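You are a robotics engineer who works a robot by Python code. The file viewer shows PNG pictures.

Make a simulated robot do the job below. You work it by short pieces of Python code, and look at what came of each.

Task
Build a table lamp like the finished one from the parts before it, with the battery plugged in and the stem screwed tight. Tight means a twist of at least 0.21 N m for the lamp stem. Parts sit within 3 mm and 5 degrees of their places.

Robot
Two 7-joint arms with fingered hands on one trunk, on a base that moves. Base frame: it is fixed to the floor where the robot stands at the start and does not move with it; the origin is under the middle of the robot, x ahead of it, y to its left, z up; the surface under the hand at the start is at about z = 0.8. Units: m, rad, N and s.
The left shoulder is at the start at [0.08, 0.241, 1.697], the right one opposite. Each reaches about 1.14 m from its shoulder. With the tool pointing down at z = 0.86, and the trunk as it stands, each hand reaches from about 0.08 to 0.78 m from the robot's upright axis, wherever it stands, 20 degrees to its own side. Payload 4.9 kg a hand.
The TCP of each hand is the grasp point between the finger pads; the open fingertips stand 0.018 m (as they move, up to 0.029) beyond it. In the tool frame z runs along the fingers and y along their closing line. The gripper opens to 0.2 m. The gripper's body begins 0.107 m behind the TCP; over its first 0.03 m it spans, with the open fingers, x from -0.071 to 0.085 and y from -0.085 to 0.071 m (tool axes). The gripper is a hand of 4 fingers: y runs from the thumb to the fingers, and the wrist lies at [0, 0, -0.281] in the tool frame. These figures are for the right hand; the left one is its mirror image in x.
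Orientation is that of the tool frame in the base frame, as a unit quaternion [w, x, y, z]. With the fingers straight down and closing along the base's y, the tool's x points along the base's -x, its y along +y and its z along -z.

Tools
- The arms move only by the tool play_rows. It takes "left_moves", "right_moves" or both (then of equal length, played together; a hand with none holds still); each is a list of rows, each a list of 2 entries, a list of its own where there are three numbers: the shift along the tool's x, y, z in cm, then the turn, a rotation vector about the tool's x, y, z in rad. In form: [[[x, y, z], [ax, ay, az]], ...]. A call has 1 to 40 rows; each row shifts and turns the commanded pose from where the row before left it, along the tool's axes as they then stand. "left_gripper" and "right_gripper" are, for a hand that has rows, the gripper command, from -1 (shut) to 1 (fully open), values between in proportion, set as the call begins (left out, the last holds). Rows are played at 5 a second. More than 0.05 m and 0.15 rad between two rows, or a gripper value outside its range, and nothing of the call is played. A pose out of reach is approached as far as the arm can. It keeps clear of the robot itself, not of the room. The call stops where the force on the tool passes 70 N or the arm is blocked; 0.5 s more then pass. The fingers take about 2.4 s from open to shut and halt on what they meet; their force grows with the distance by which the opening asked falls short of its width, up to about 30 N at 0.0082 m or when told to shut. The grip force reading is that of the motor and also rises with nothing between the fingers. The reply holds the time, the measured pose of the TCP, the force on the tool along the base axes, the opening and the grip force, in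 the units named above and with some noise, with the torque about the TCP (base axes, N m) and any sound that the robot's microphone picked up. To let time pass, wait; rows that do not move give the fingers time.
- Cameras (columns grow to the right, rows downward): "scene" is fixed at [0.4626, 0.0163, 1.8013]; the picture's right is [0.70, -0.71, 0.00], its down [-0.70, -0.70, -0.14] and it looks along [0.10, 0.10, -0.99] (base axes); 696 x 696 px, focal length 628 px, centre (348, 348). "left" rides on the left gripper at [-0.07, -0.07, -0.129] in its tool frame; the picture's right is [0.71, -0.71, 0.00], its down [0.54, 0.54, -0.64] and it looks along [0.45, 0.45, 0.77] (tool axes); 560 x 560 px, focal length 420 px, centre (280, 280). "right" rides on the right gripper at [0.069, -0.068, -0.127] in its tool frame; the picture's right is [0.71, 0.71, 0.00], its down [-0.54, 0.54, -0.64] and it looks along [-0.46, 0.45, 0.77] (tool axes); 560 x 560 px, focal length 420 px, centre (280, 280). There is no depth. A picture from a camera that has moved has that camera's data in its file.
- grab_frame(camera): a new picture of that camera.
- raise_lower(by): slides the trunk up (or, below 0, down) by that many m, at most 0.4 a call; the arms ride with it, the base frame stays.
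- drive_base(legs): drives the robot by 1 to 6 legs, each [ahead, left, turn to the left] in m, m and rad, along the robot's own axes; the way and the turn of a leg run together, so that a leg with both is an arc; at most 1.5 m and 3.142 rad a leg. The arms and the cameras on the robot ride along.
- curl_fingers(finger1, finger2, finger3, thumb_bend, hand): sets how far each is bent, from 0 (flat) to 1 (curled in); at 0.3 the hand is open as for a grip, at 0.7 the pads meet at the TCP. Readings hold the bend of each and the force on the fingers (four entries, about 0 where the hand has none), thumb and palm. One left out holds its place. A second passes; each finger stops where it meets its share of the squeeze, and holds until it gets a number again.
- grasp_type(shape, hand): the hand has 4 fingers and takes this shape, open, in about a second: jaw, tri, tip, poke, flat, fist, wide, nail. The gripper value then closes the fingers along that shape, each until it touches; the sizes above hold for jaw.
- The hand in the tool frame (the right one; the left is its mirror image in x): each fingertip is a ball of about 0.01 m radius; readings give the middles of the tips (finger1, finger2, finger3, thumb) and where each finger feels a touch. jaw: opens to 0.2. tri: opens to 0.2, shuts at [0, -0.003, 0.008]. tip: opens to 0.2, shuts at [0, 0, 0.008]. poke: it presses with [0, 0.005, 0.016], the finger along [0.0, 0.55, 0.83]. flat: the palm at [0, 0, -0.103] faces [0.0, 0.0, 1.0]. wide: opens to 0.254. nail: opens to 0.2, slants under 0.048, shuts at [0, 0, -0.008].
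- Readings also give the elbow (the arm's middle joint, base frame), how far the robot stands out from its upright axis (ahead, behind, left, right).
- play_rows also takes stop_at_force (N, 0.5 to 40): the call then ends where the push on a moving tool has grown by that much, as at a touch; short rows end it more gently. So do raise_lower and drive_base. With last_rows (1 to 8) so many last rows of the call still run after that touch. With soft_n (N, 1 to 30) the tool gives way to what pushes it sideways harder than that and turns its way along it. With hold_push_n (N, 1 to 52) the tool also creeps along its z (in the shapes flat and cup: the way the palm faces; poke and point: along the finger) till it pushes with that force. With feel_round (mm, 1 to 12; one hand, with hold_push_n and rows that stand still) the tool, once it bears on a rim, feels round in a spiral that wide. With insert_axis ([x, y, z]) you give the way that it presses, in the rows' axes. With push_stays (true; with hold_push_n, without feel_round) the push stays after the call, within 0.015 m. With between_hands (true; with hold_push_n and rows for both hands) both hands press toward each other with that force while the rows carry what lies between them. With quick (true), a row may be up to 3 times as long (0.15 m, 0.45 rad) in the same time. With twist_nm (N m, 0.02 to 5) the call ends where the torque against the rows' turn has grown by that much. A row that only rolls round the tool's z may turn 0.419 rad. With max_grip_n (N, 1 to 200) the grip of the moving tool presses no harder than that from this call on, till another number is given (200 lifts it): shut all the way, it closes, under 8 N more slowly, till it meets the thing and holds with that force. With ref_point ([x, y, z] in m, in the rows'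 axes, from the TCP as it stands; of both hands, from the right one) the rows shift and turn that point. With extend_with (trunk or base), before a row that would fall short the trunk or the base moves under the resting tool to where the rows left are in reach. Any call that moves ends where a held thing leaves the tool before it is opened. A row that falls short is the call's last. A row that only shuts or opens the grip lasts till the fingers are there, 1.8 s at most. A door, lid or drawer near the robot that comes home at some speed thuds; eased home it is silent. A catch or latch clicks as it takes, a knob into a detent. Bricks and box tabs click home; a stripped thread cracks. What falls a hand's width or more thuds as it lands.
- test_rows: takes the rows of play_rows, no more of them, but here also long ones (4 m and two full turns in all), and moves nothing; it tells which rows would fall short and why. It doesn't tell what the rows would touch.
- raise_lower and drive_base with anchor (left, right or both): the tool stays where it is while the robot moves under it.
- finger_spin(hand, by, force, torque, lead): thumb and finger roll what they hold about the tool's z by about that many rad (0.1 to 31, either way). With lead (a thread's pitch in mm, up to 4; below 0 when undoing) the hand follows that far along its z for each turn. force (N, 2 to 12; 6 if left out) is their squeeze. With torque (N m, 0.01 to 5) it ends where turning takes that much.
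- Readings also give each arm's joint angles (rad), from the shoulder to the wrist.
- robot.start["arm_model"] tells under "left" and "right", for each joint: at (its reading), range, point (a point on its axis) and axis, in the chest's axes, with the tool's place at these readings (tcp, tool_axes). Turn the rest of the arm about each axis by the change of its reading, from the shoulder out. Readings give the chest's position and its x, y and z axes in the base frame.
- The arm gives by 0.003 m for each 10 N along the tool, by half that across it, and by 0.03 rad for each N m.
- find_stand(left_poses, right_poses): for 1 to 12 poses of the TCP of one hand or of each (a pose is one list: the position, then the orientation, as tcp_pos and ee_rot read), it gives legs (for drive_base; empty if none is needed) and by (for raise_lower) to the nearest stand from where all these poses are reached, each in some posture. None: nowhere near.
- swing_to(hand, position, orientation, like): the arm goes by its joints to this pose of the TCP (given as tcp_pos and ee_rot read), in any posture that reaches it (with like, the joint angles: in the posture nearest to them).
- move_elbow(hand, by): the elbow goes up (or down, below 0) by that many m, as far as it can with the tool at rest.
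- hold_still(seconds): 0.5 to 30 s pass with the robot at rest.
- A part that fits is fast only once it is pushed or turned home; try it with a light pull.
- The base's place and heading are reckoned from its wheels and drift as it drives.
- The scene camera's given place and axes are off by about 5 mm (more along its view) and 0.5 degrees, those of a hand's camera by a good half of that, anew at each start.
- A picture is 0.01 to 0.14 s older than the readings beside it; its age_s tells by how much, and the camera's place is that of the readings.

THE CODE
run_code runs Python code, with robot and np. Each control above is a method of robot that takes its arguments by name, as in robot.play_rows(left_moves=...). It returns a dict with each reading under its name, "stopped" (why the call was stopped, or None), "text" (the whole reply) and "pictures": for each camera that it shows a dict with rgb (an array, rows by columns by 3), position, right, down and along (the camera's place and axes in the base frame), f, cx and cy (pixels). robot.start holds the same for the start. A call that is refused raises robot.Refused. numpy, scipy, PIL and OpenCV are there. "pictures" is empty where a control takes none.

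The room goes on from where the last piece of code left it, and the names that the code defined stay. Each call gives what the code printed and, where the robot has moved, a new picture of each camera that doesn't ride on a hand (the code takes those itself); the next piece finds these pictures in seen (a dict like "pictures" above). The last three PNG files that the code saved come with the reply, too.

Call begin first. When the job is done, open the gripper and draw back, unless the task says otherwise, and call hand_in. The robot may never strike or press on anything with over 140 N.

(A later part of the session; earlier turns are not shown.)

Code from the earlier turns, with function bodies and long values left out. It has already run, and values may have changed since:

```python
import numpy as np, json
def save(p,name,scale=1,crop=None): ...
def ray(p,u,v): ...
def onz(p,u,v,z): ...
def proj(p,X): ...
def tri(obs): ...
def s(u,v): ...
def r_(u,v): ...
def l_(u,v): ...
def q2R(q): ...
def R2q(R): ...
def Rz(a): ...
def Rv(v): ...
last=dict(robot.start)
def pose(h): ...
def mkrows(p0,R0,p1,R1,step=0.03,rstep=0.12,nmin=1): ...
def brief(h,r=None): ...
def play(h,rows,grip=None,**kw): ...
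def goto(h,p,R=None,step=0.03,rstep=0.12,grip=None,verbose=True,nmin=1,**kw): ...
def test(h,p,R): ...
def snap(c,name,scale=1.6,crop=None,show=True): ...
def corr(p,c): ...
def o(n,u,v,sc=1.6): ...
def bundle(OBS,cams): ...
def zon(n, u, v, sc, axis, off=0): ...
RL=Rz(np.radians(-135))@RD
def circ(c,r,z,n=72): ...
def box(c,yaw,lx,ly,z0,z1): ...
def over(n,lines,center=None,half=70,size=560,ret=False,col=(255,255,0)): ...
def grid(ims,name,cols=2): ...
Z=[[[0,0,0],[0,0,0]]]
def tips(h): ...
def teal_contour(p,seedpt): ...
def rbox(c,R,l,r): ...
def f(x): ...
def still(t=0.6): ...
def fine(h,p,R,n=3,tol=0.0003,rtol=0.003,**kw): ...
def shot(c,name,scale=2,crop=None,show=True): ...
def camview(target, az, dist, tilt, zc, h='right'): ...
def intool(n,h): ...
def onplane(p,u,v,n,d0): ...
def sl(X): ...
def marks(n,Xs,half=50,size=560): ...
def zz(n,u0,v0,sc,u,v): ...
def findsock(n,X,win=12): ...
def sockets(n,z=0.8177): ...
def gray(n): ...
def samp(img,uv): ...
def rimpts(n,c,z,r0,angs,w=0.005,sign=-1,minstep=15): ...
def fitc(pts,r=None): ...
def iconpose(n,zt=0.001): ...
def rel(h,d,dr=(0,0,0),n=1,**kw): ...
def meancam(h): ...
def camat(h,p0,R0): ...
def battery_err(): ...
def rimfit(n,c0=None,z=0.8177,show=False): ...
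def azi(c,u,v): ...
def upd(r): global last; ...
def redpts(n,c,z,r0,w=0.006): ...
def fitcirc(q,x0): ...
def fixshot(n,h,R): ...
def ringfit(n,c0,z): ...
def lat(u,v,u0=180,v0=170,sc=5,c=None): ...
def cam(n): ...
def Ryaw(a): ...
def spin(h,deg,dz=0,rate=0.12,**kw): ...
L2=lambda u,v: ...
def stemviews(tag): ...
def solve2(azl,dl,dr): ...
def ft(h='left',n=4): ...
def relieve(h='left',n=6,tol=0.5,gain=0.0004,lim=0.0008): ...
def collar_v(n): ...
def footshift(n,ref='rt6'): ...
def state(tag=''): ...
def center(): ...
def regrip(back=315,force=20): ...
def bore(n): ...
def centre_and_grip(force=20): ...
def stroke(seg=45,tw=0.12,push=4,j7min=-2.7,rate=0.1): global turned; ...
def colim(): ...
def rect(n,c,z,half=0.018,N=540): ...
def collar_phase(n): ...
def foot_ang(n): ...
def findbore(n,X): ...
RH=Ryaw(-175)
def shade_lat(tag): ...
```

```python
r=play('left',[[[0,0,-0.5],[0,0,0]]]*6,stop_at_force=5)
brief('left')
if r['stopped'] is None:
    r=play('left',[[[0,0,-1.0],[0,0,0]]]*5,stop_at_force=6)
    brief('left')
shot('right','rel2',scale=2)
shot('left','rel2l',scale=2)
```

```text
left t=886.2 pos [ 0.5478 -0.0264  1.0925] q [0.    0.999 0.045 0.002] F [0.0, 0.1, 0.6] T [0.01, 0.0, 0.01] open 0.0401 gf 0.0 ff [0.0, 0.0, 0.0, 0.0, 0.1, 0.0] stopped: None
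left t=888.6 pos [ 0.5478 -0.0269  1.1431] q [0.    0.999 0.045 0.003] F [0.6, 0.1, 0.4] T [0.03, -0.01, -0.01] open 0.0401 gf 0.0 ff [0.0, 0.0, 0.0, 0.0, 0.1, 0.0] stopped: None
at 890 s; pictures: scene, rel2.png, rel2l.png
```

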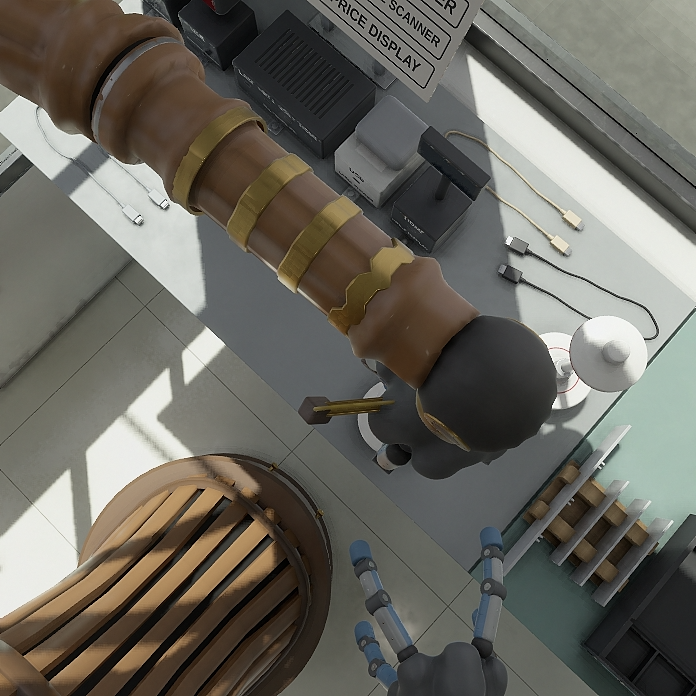

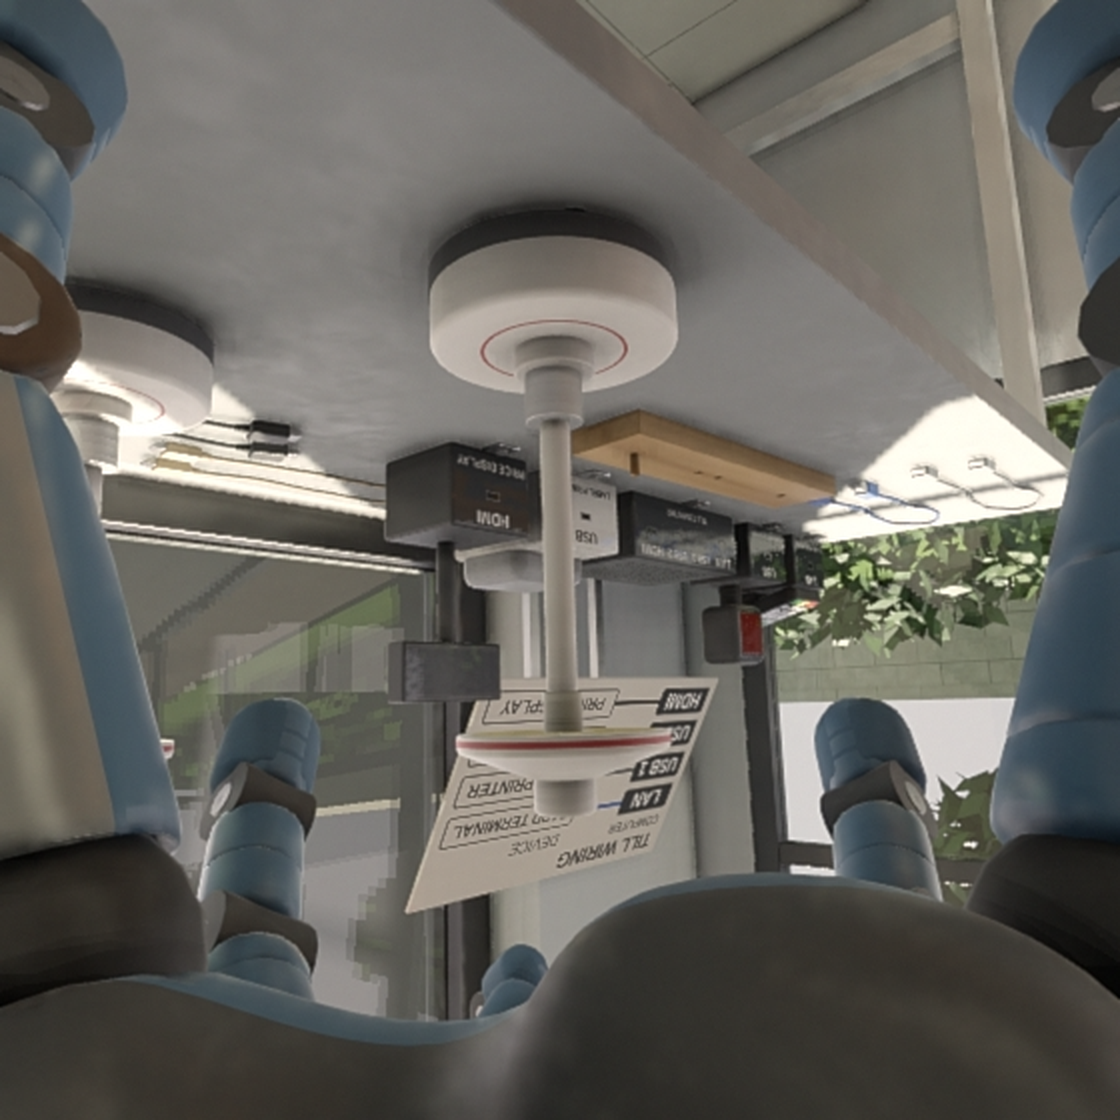

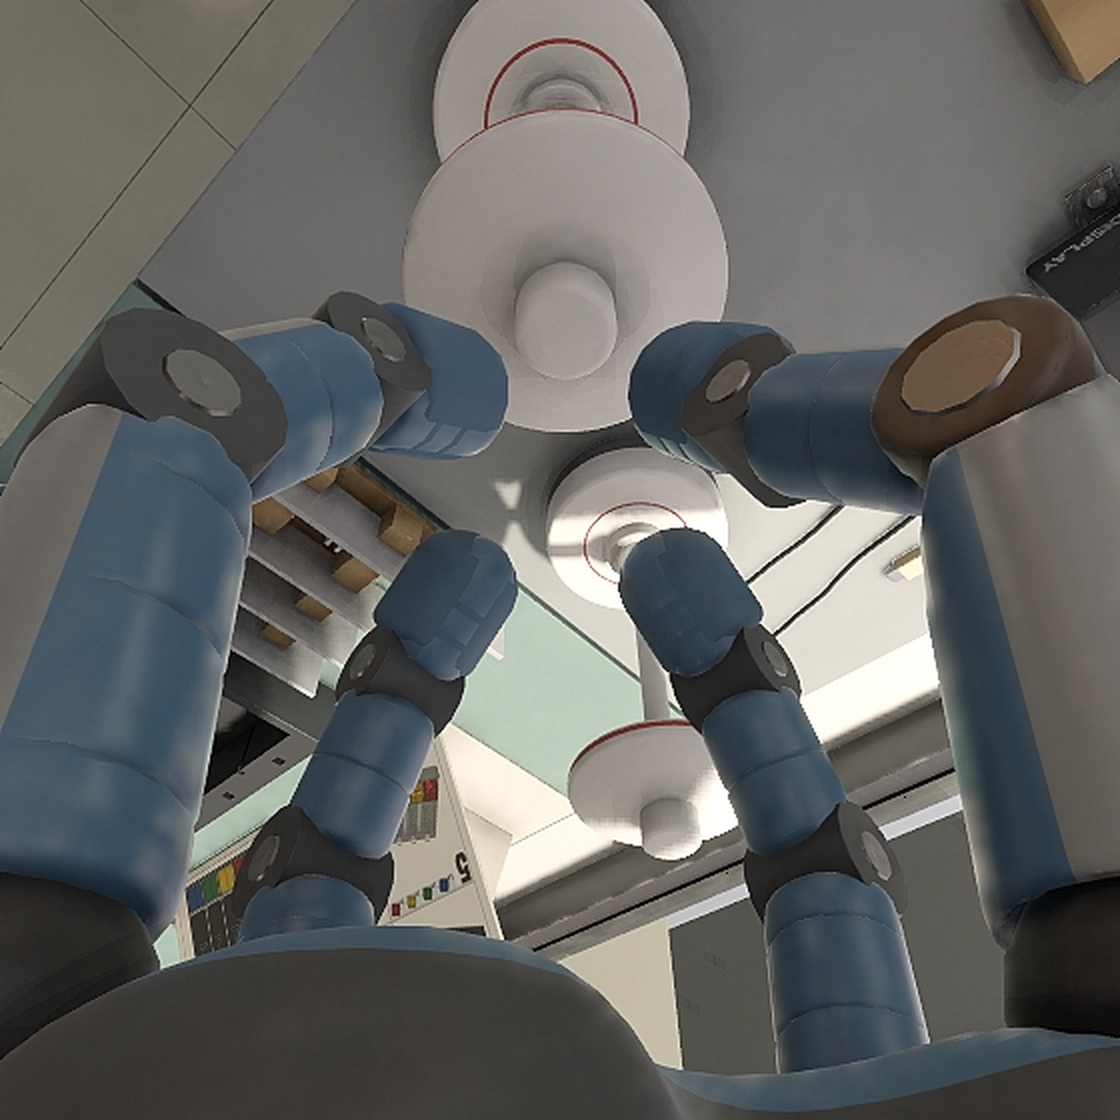

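```python
import inspect
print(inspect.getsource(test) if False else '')
print(test('left',np.array([0.46,0.28,1.16]),RH))
print(test('left',np.array([0.46,0.28,1.16]),RL))
print(last['left'].keys() if isinstance(last,dict) and 'left' in last else last.keys())
```

```text
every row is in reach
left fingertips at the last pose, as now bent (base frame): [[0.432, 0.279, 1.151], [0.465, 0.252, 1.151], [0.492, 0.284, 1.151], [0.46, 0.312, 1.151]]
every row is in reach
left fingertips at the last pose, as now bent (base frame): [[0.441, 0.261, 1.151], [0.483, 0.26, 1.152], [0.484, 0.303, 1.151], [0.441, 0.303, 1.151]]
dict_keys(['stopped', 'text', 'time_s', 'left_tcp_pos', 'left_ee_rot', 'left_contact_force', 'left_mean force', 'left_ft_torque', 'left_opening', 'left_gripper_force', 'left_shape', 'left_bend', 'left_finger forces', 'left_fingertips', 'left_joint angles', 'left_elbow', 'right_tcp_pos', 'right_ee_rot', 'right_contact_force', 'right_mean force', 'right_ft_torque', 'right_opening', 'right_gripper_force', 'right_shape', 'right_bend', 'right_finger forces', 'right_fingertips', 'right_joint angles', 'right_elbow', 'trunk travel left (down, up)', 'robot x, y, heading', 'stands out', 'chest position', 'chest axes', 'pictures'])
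at 890 s; pictures: scene
```

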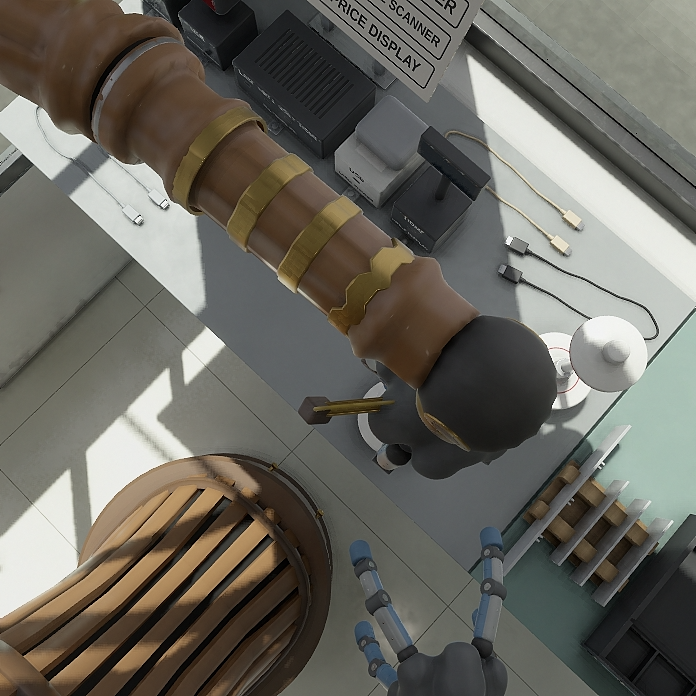

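```python
r=goto('left',np.array([0.46,0.28,1.16]),RL,step=0.02,rstep=0.06)
brief('left')
r=play('left',Z*8,1.0)
brief('left')
print(last['left_elbow'],last['right_elbow'],last['right_fingertips'])
p=shot('scene','fin_scene',scale=3,crop=(330,280,696,520))
```

```text
left t=893.6 pos [0.4624 0.2834 1.1614] q [0.    0.926 0.378 0.   ] F [0.0, 1.0, 0.7] T [-0.02, 0.0, -0.01] open 0.04 gf 0.1 ff [0.1, 0.0, 0.0, 0.0, 0.0, 0.0] stopped: None
left t=893.6 pos [0.4624 0.2834 1.1614] q [0.    0.926 0.378 0.   ] F [0.0, 1.0, 0.7] T [-0.02, 0.0, -0.01] open 0.04 gf 0.1 ff [0.1, 0.0, 0.0, 0.0, 0.0, 0.0] stopped: None
left t=897.1 pos [0.4623 0.2833 1.1616] q [-0.001  0.926  0.378  0.   ] F [0.2, 0.4, -0.4] T [-0.05, 0.01, 0.01] open 0.1999 gf 0.0 ff [0.0, 0.0, 0.1, 0.0, 0.1, 0.0] stopped: None
[0.2404, 0.6327, 1.4734] [-0.0003, -0.5828, 1.3542] [[0.1089, -0.0007, 0.0081], [0.0002, 0.1085, 0.0083], [-0.1088, -0.0005, 0.0077], [-0.0002, -0.11, 0.0081]]
at 898 s; pictures: scene, fin_scene.png
```

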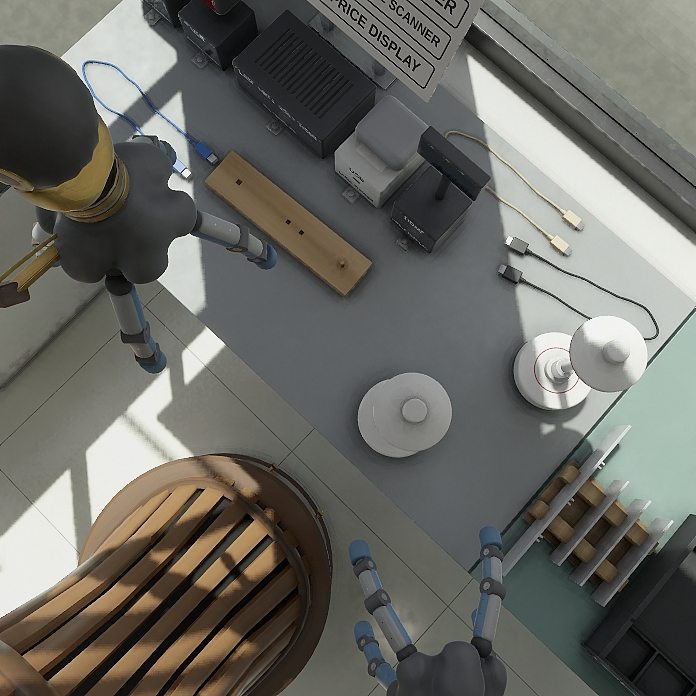

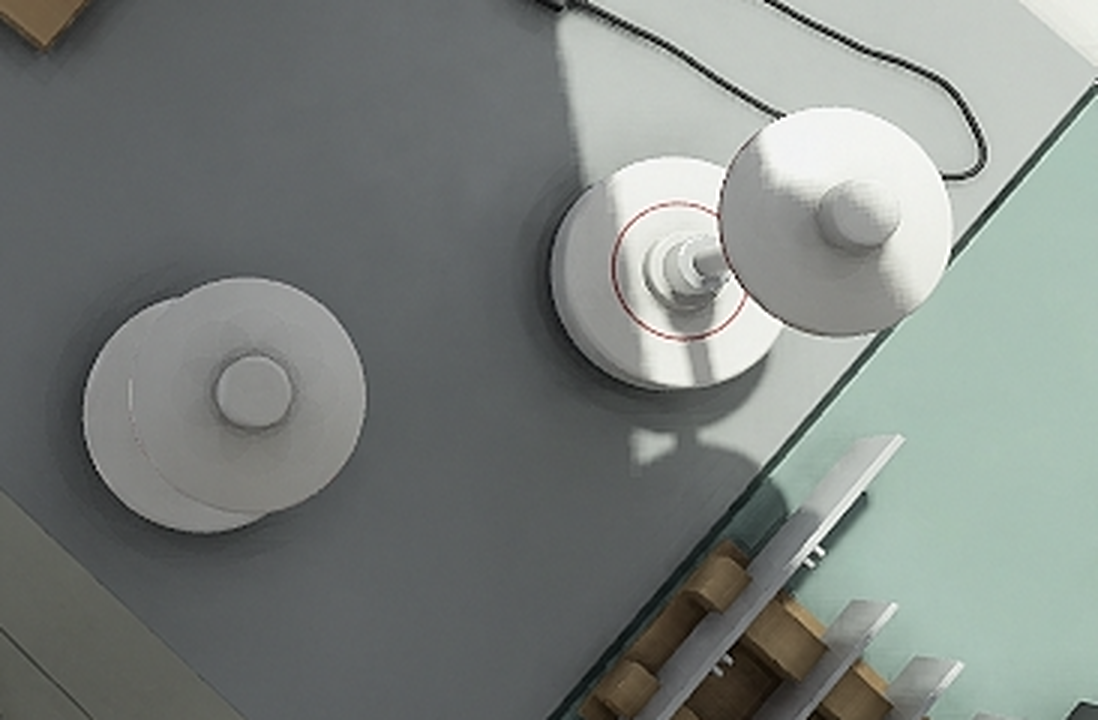

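```python
print(pose('right'))
for rows in ([[[0,0,-2],[0,0,0]]]*3, [[[0,0,-2],[0,0,0]]]*5):
    print(robot.test_rows(right_moves=rows)['text'])
p,R=pose('right')
for d in ([0,-0.08,0.0],[-0.04,-0.08,0.0],[-0.03,-0.06,0.04]):
    print(d,test('right',p+np.array(d),R))
```

```text
(array([ 0.4044, -0.1948,  0.975 ]), array([[-0.897 , -0.1871,  0.4005],
       [ 0.0484,  0.859 ,  0.5097],
       [-0.4394,  0.4765, -0.7614]]))
every row is in reach
right fingertips at the last pose, as now bent (base frame): [[0.286, -0.218, 0.966], [0.363, -0.13, 1.066], [0.481, -0.229, 1.062], [0.404, -0.318, 0.962]]
every row is in reach
right fingertips at the last pose, as now bent (base frame): [[0.27, -0.239, 0.997], [0.347, -0.151, 1.097], [0.465, -0.249, 1.093], [0.388, -0.339, 0.992]]
[0, -0.08, 0.0] every row is in reach
right fingertips at the last pose, as now bent (base frame): [[0.31, -0.268, 0.921], [0.387, -0.18, 1.021], [0.505, -0.278, 1.017], [0.428, -0.368, 0.916]]
[-0.04, -0.08, 0.0] right hand would fall short: row 1, 2 (row 1: joint 1, 3 at its end (1 is at the shoulder); short by 0.023 m and 0.0 rad; another posture of the arm reaches the last pose; with extend_with the robot looks for a place from which the rows are in reach)
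right fingertips at the last pose, as now bent (base frame): [[0.27, -0.268, 0.921], [0.347, -0.179, 1.021], [0.465, -0.278, 1.017], [0.388, -0.367, 0.916]]
[-0.03, -0.06, 0.04] every row is in reach
right fingertips at the last pose, as now bent (base frame): [[0.28, -0.248, 0.961], [0.357, -0.159, 1.061], [0.475, -0.258, 1.057], [0.398, -0.347, 0.956]]
at 898 s; pictures: scene
```

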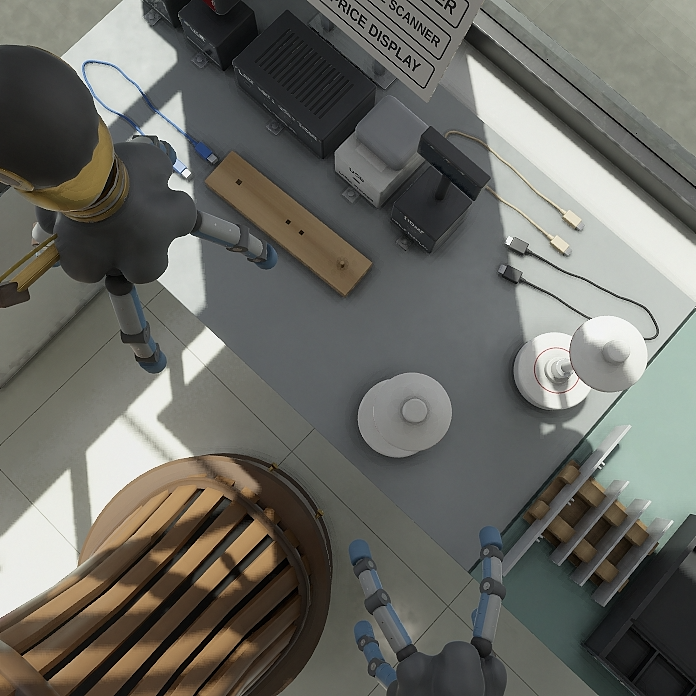

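```python
r=play('right',[[[0,0,-1],[0,0,0]]]*10,stop_at_force=10)
brief('right')
still(1.0)
pr=robot.grab_frame(camera='right')['pictures']['right']
ps=robot.grab_frame(camera='scene')['pictures']['scene']
from PIL import Image
Image.fromarray(pr['rgb']).resize((1120,1120),Image.LANCZOS).rotate(180).save('fin_side.png')
print({k:v for k,v in pr.items() if k!='rgb'})
```

```text
right t=902.3 pos [ 0.3652 -0.2481  1.0513] q [ 0.224 -0.037  0.938  0.263] F [0.1, -0.3, 0.4] T [0.01, 0.01, 0.0] open 0.1999 gf 0.1 ff [0.0, 0.0, 0.0, 0.0, 0.0, 0.1] stopped: None
{'position': array([ 0.2656, -0.3694,  1.0851]), 'right': array([-0.7676,  0.6403,  0.0275]), 'down': array([0.1264, 0.1093, 0.9859]), 'along': array([ 0.6283,  0.7603, -0.1649]), 'f': 420.4, 'cx': 280.0, 'cy': 280.0, 'age_s': 0.029}
at 903 s; pictures: scene, fin_side.png
```

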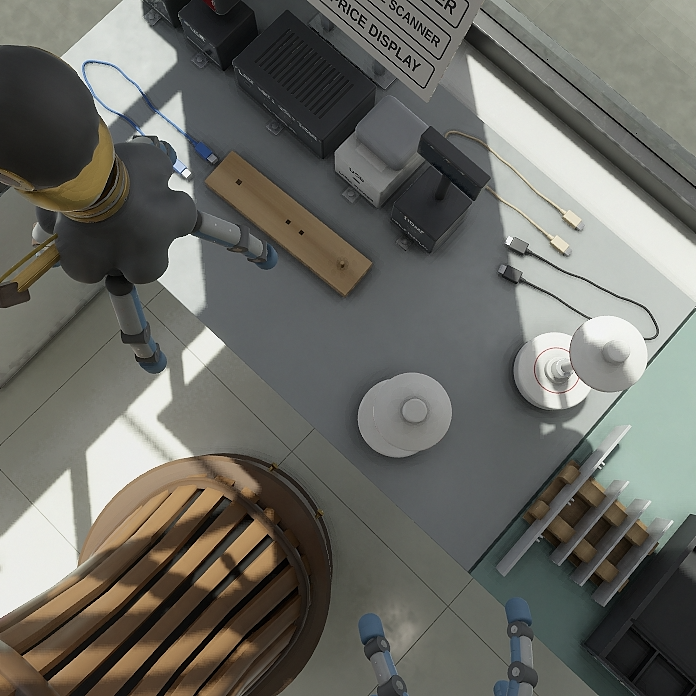

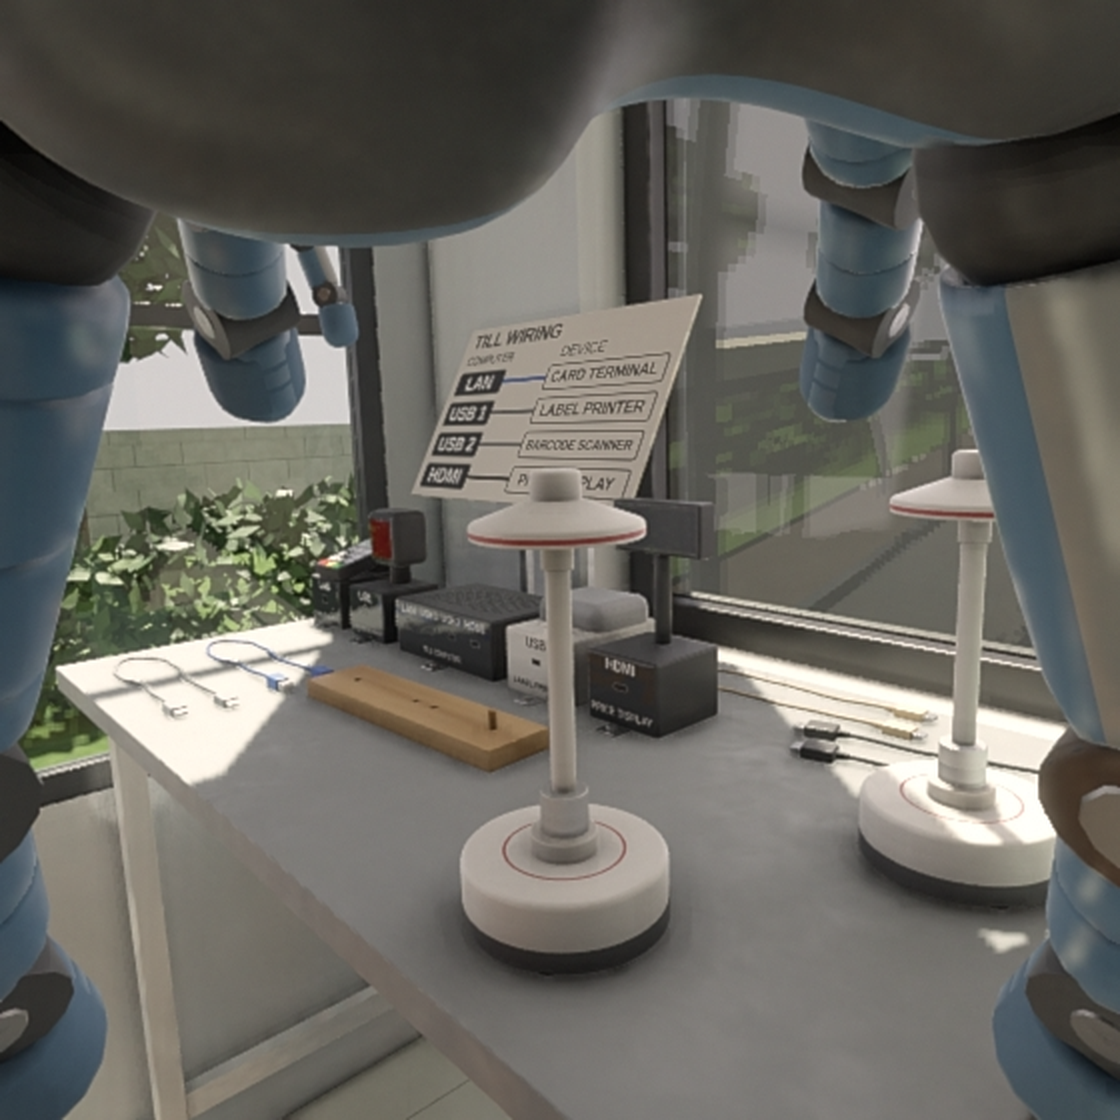

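```python
def _ray(c,u,v):
    d=np.array(c['along'])+np.array(c['right'])*(u-c['cx'])/c['f']+np.array(c['down'])*(v-c['cy'])/c['f']
    return np.array(c['position']),d/np.linalg.norm(d)
def _tri(rs):
    A=np.zeros((3,3));b=np.zeros(3)
    for o,d in rs:
        M=np.eye(3)-np.outer(d,d);A+=M;b+=M@o
    p=np.linalg.solve(A,b)
    return p,[np.linalg.norm(np.cross(p-o,d)) for o,d in rs]
def _u(x,y): return (1120-x)/2,(1120-y)/2
print('ours top',_tri([_ray(ps,414.8,410.8),_ray(pr,*_u(555.5,470.5))]))
print('ref top',_tri([_ray(ps,617.3,351),_ray(pr,*_u(976,451.5))]))
im=Image.fromarray(pr['rgb']).rotate(180)
a=im.crop((220,220,340,500)).resize((480,1120),Image.LANCZOS)
b=im.crop((420,210,540,490)).resize((480,1120),Image.LANCZOS)
W=Image.new('RGB',(960,1120));W.paste(a,(0,0));W.paste(b,(480,0));W.save('fin_cmp.png')
s0=robot.start['pictures']['scene']['rgb']
W=Image.new('RGB',(1392,696));W.paste(Image.fromarray(s0),(0,0));W.paste(Image.fromarray(ps['rgb']),(696,0));W.save('fin_startend.png')
```

```text
ours top (array([ 0.5454, -0.0204,  1.0578]), [np.float64(0.005616148722355687), np.float64(0.005616148722355544)])
ref top (array([ 0.7646, -0.1426,  1.0587]), [np.float64(0.0038203407866902084), np.float64(0.0038203407866902682)])
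at 903 s; pictures: fin_cmp.png, fin_startend.png
```

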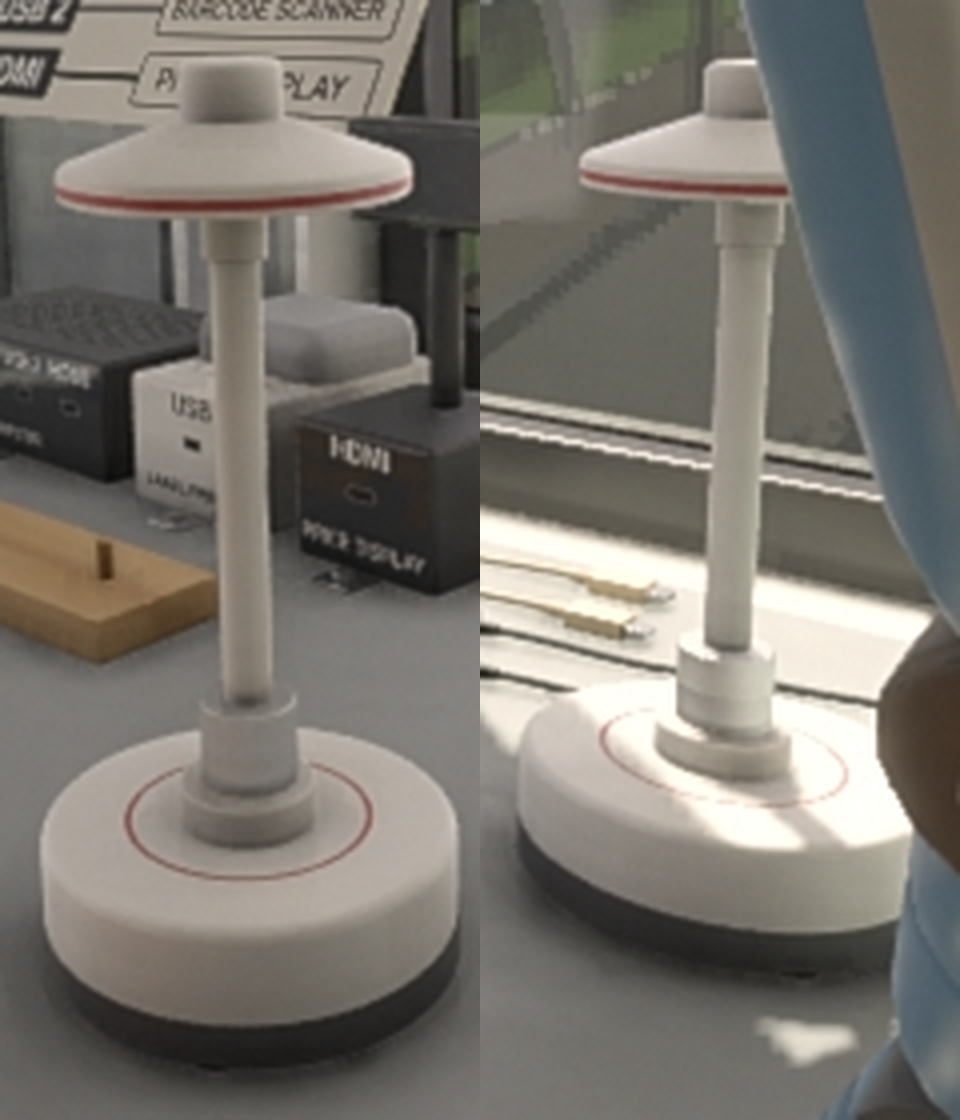

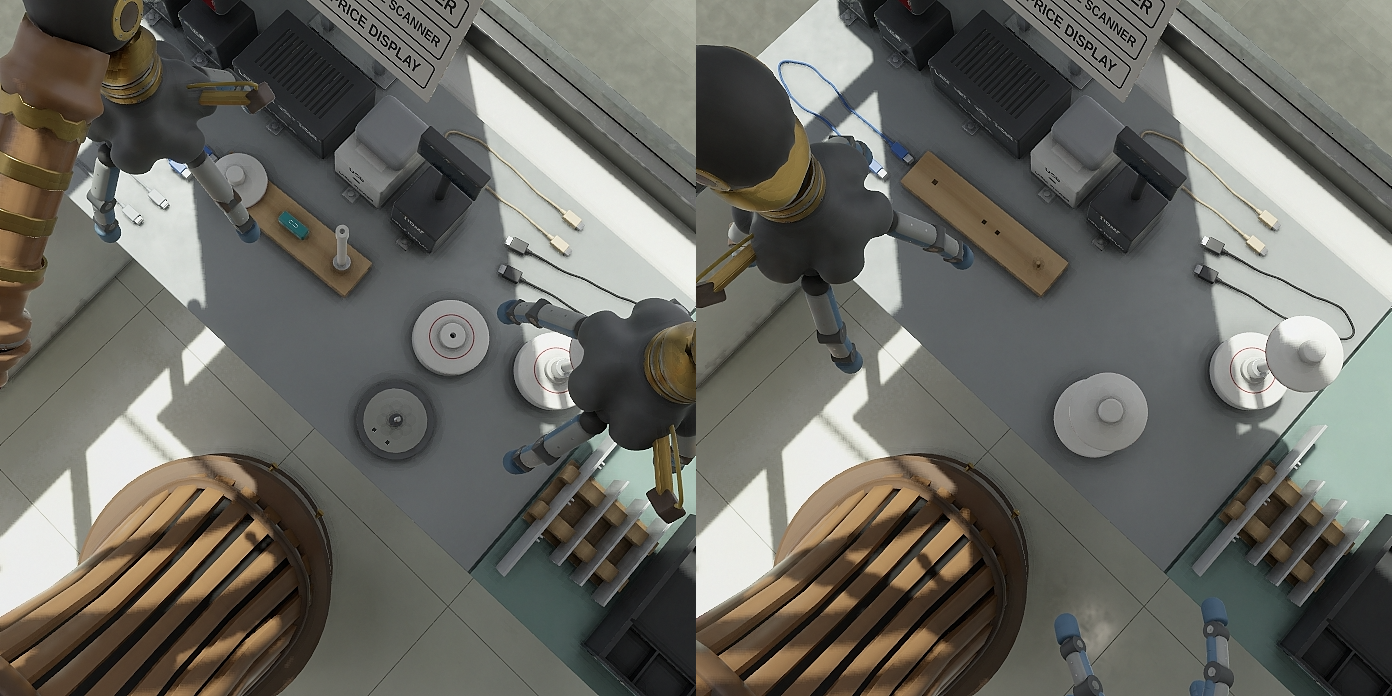

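Request:
hand_in()

```text
Handed in.
```

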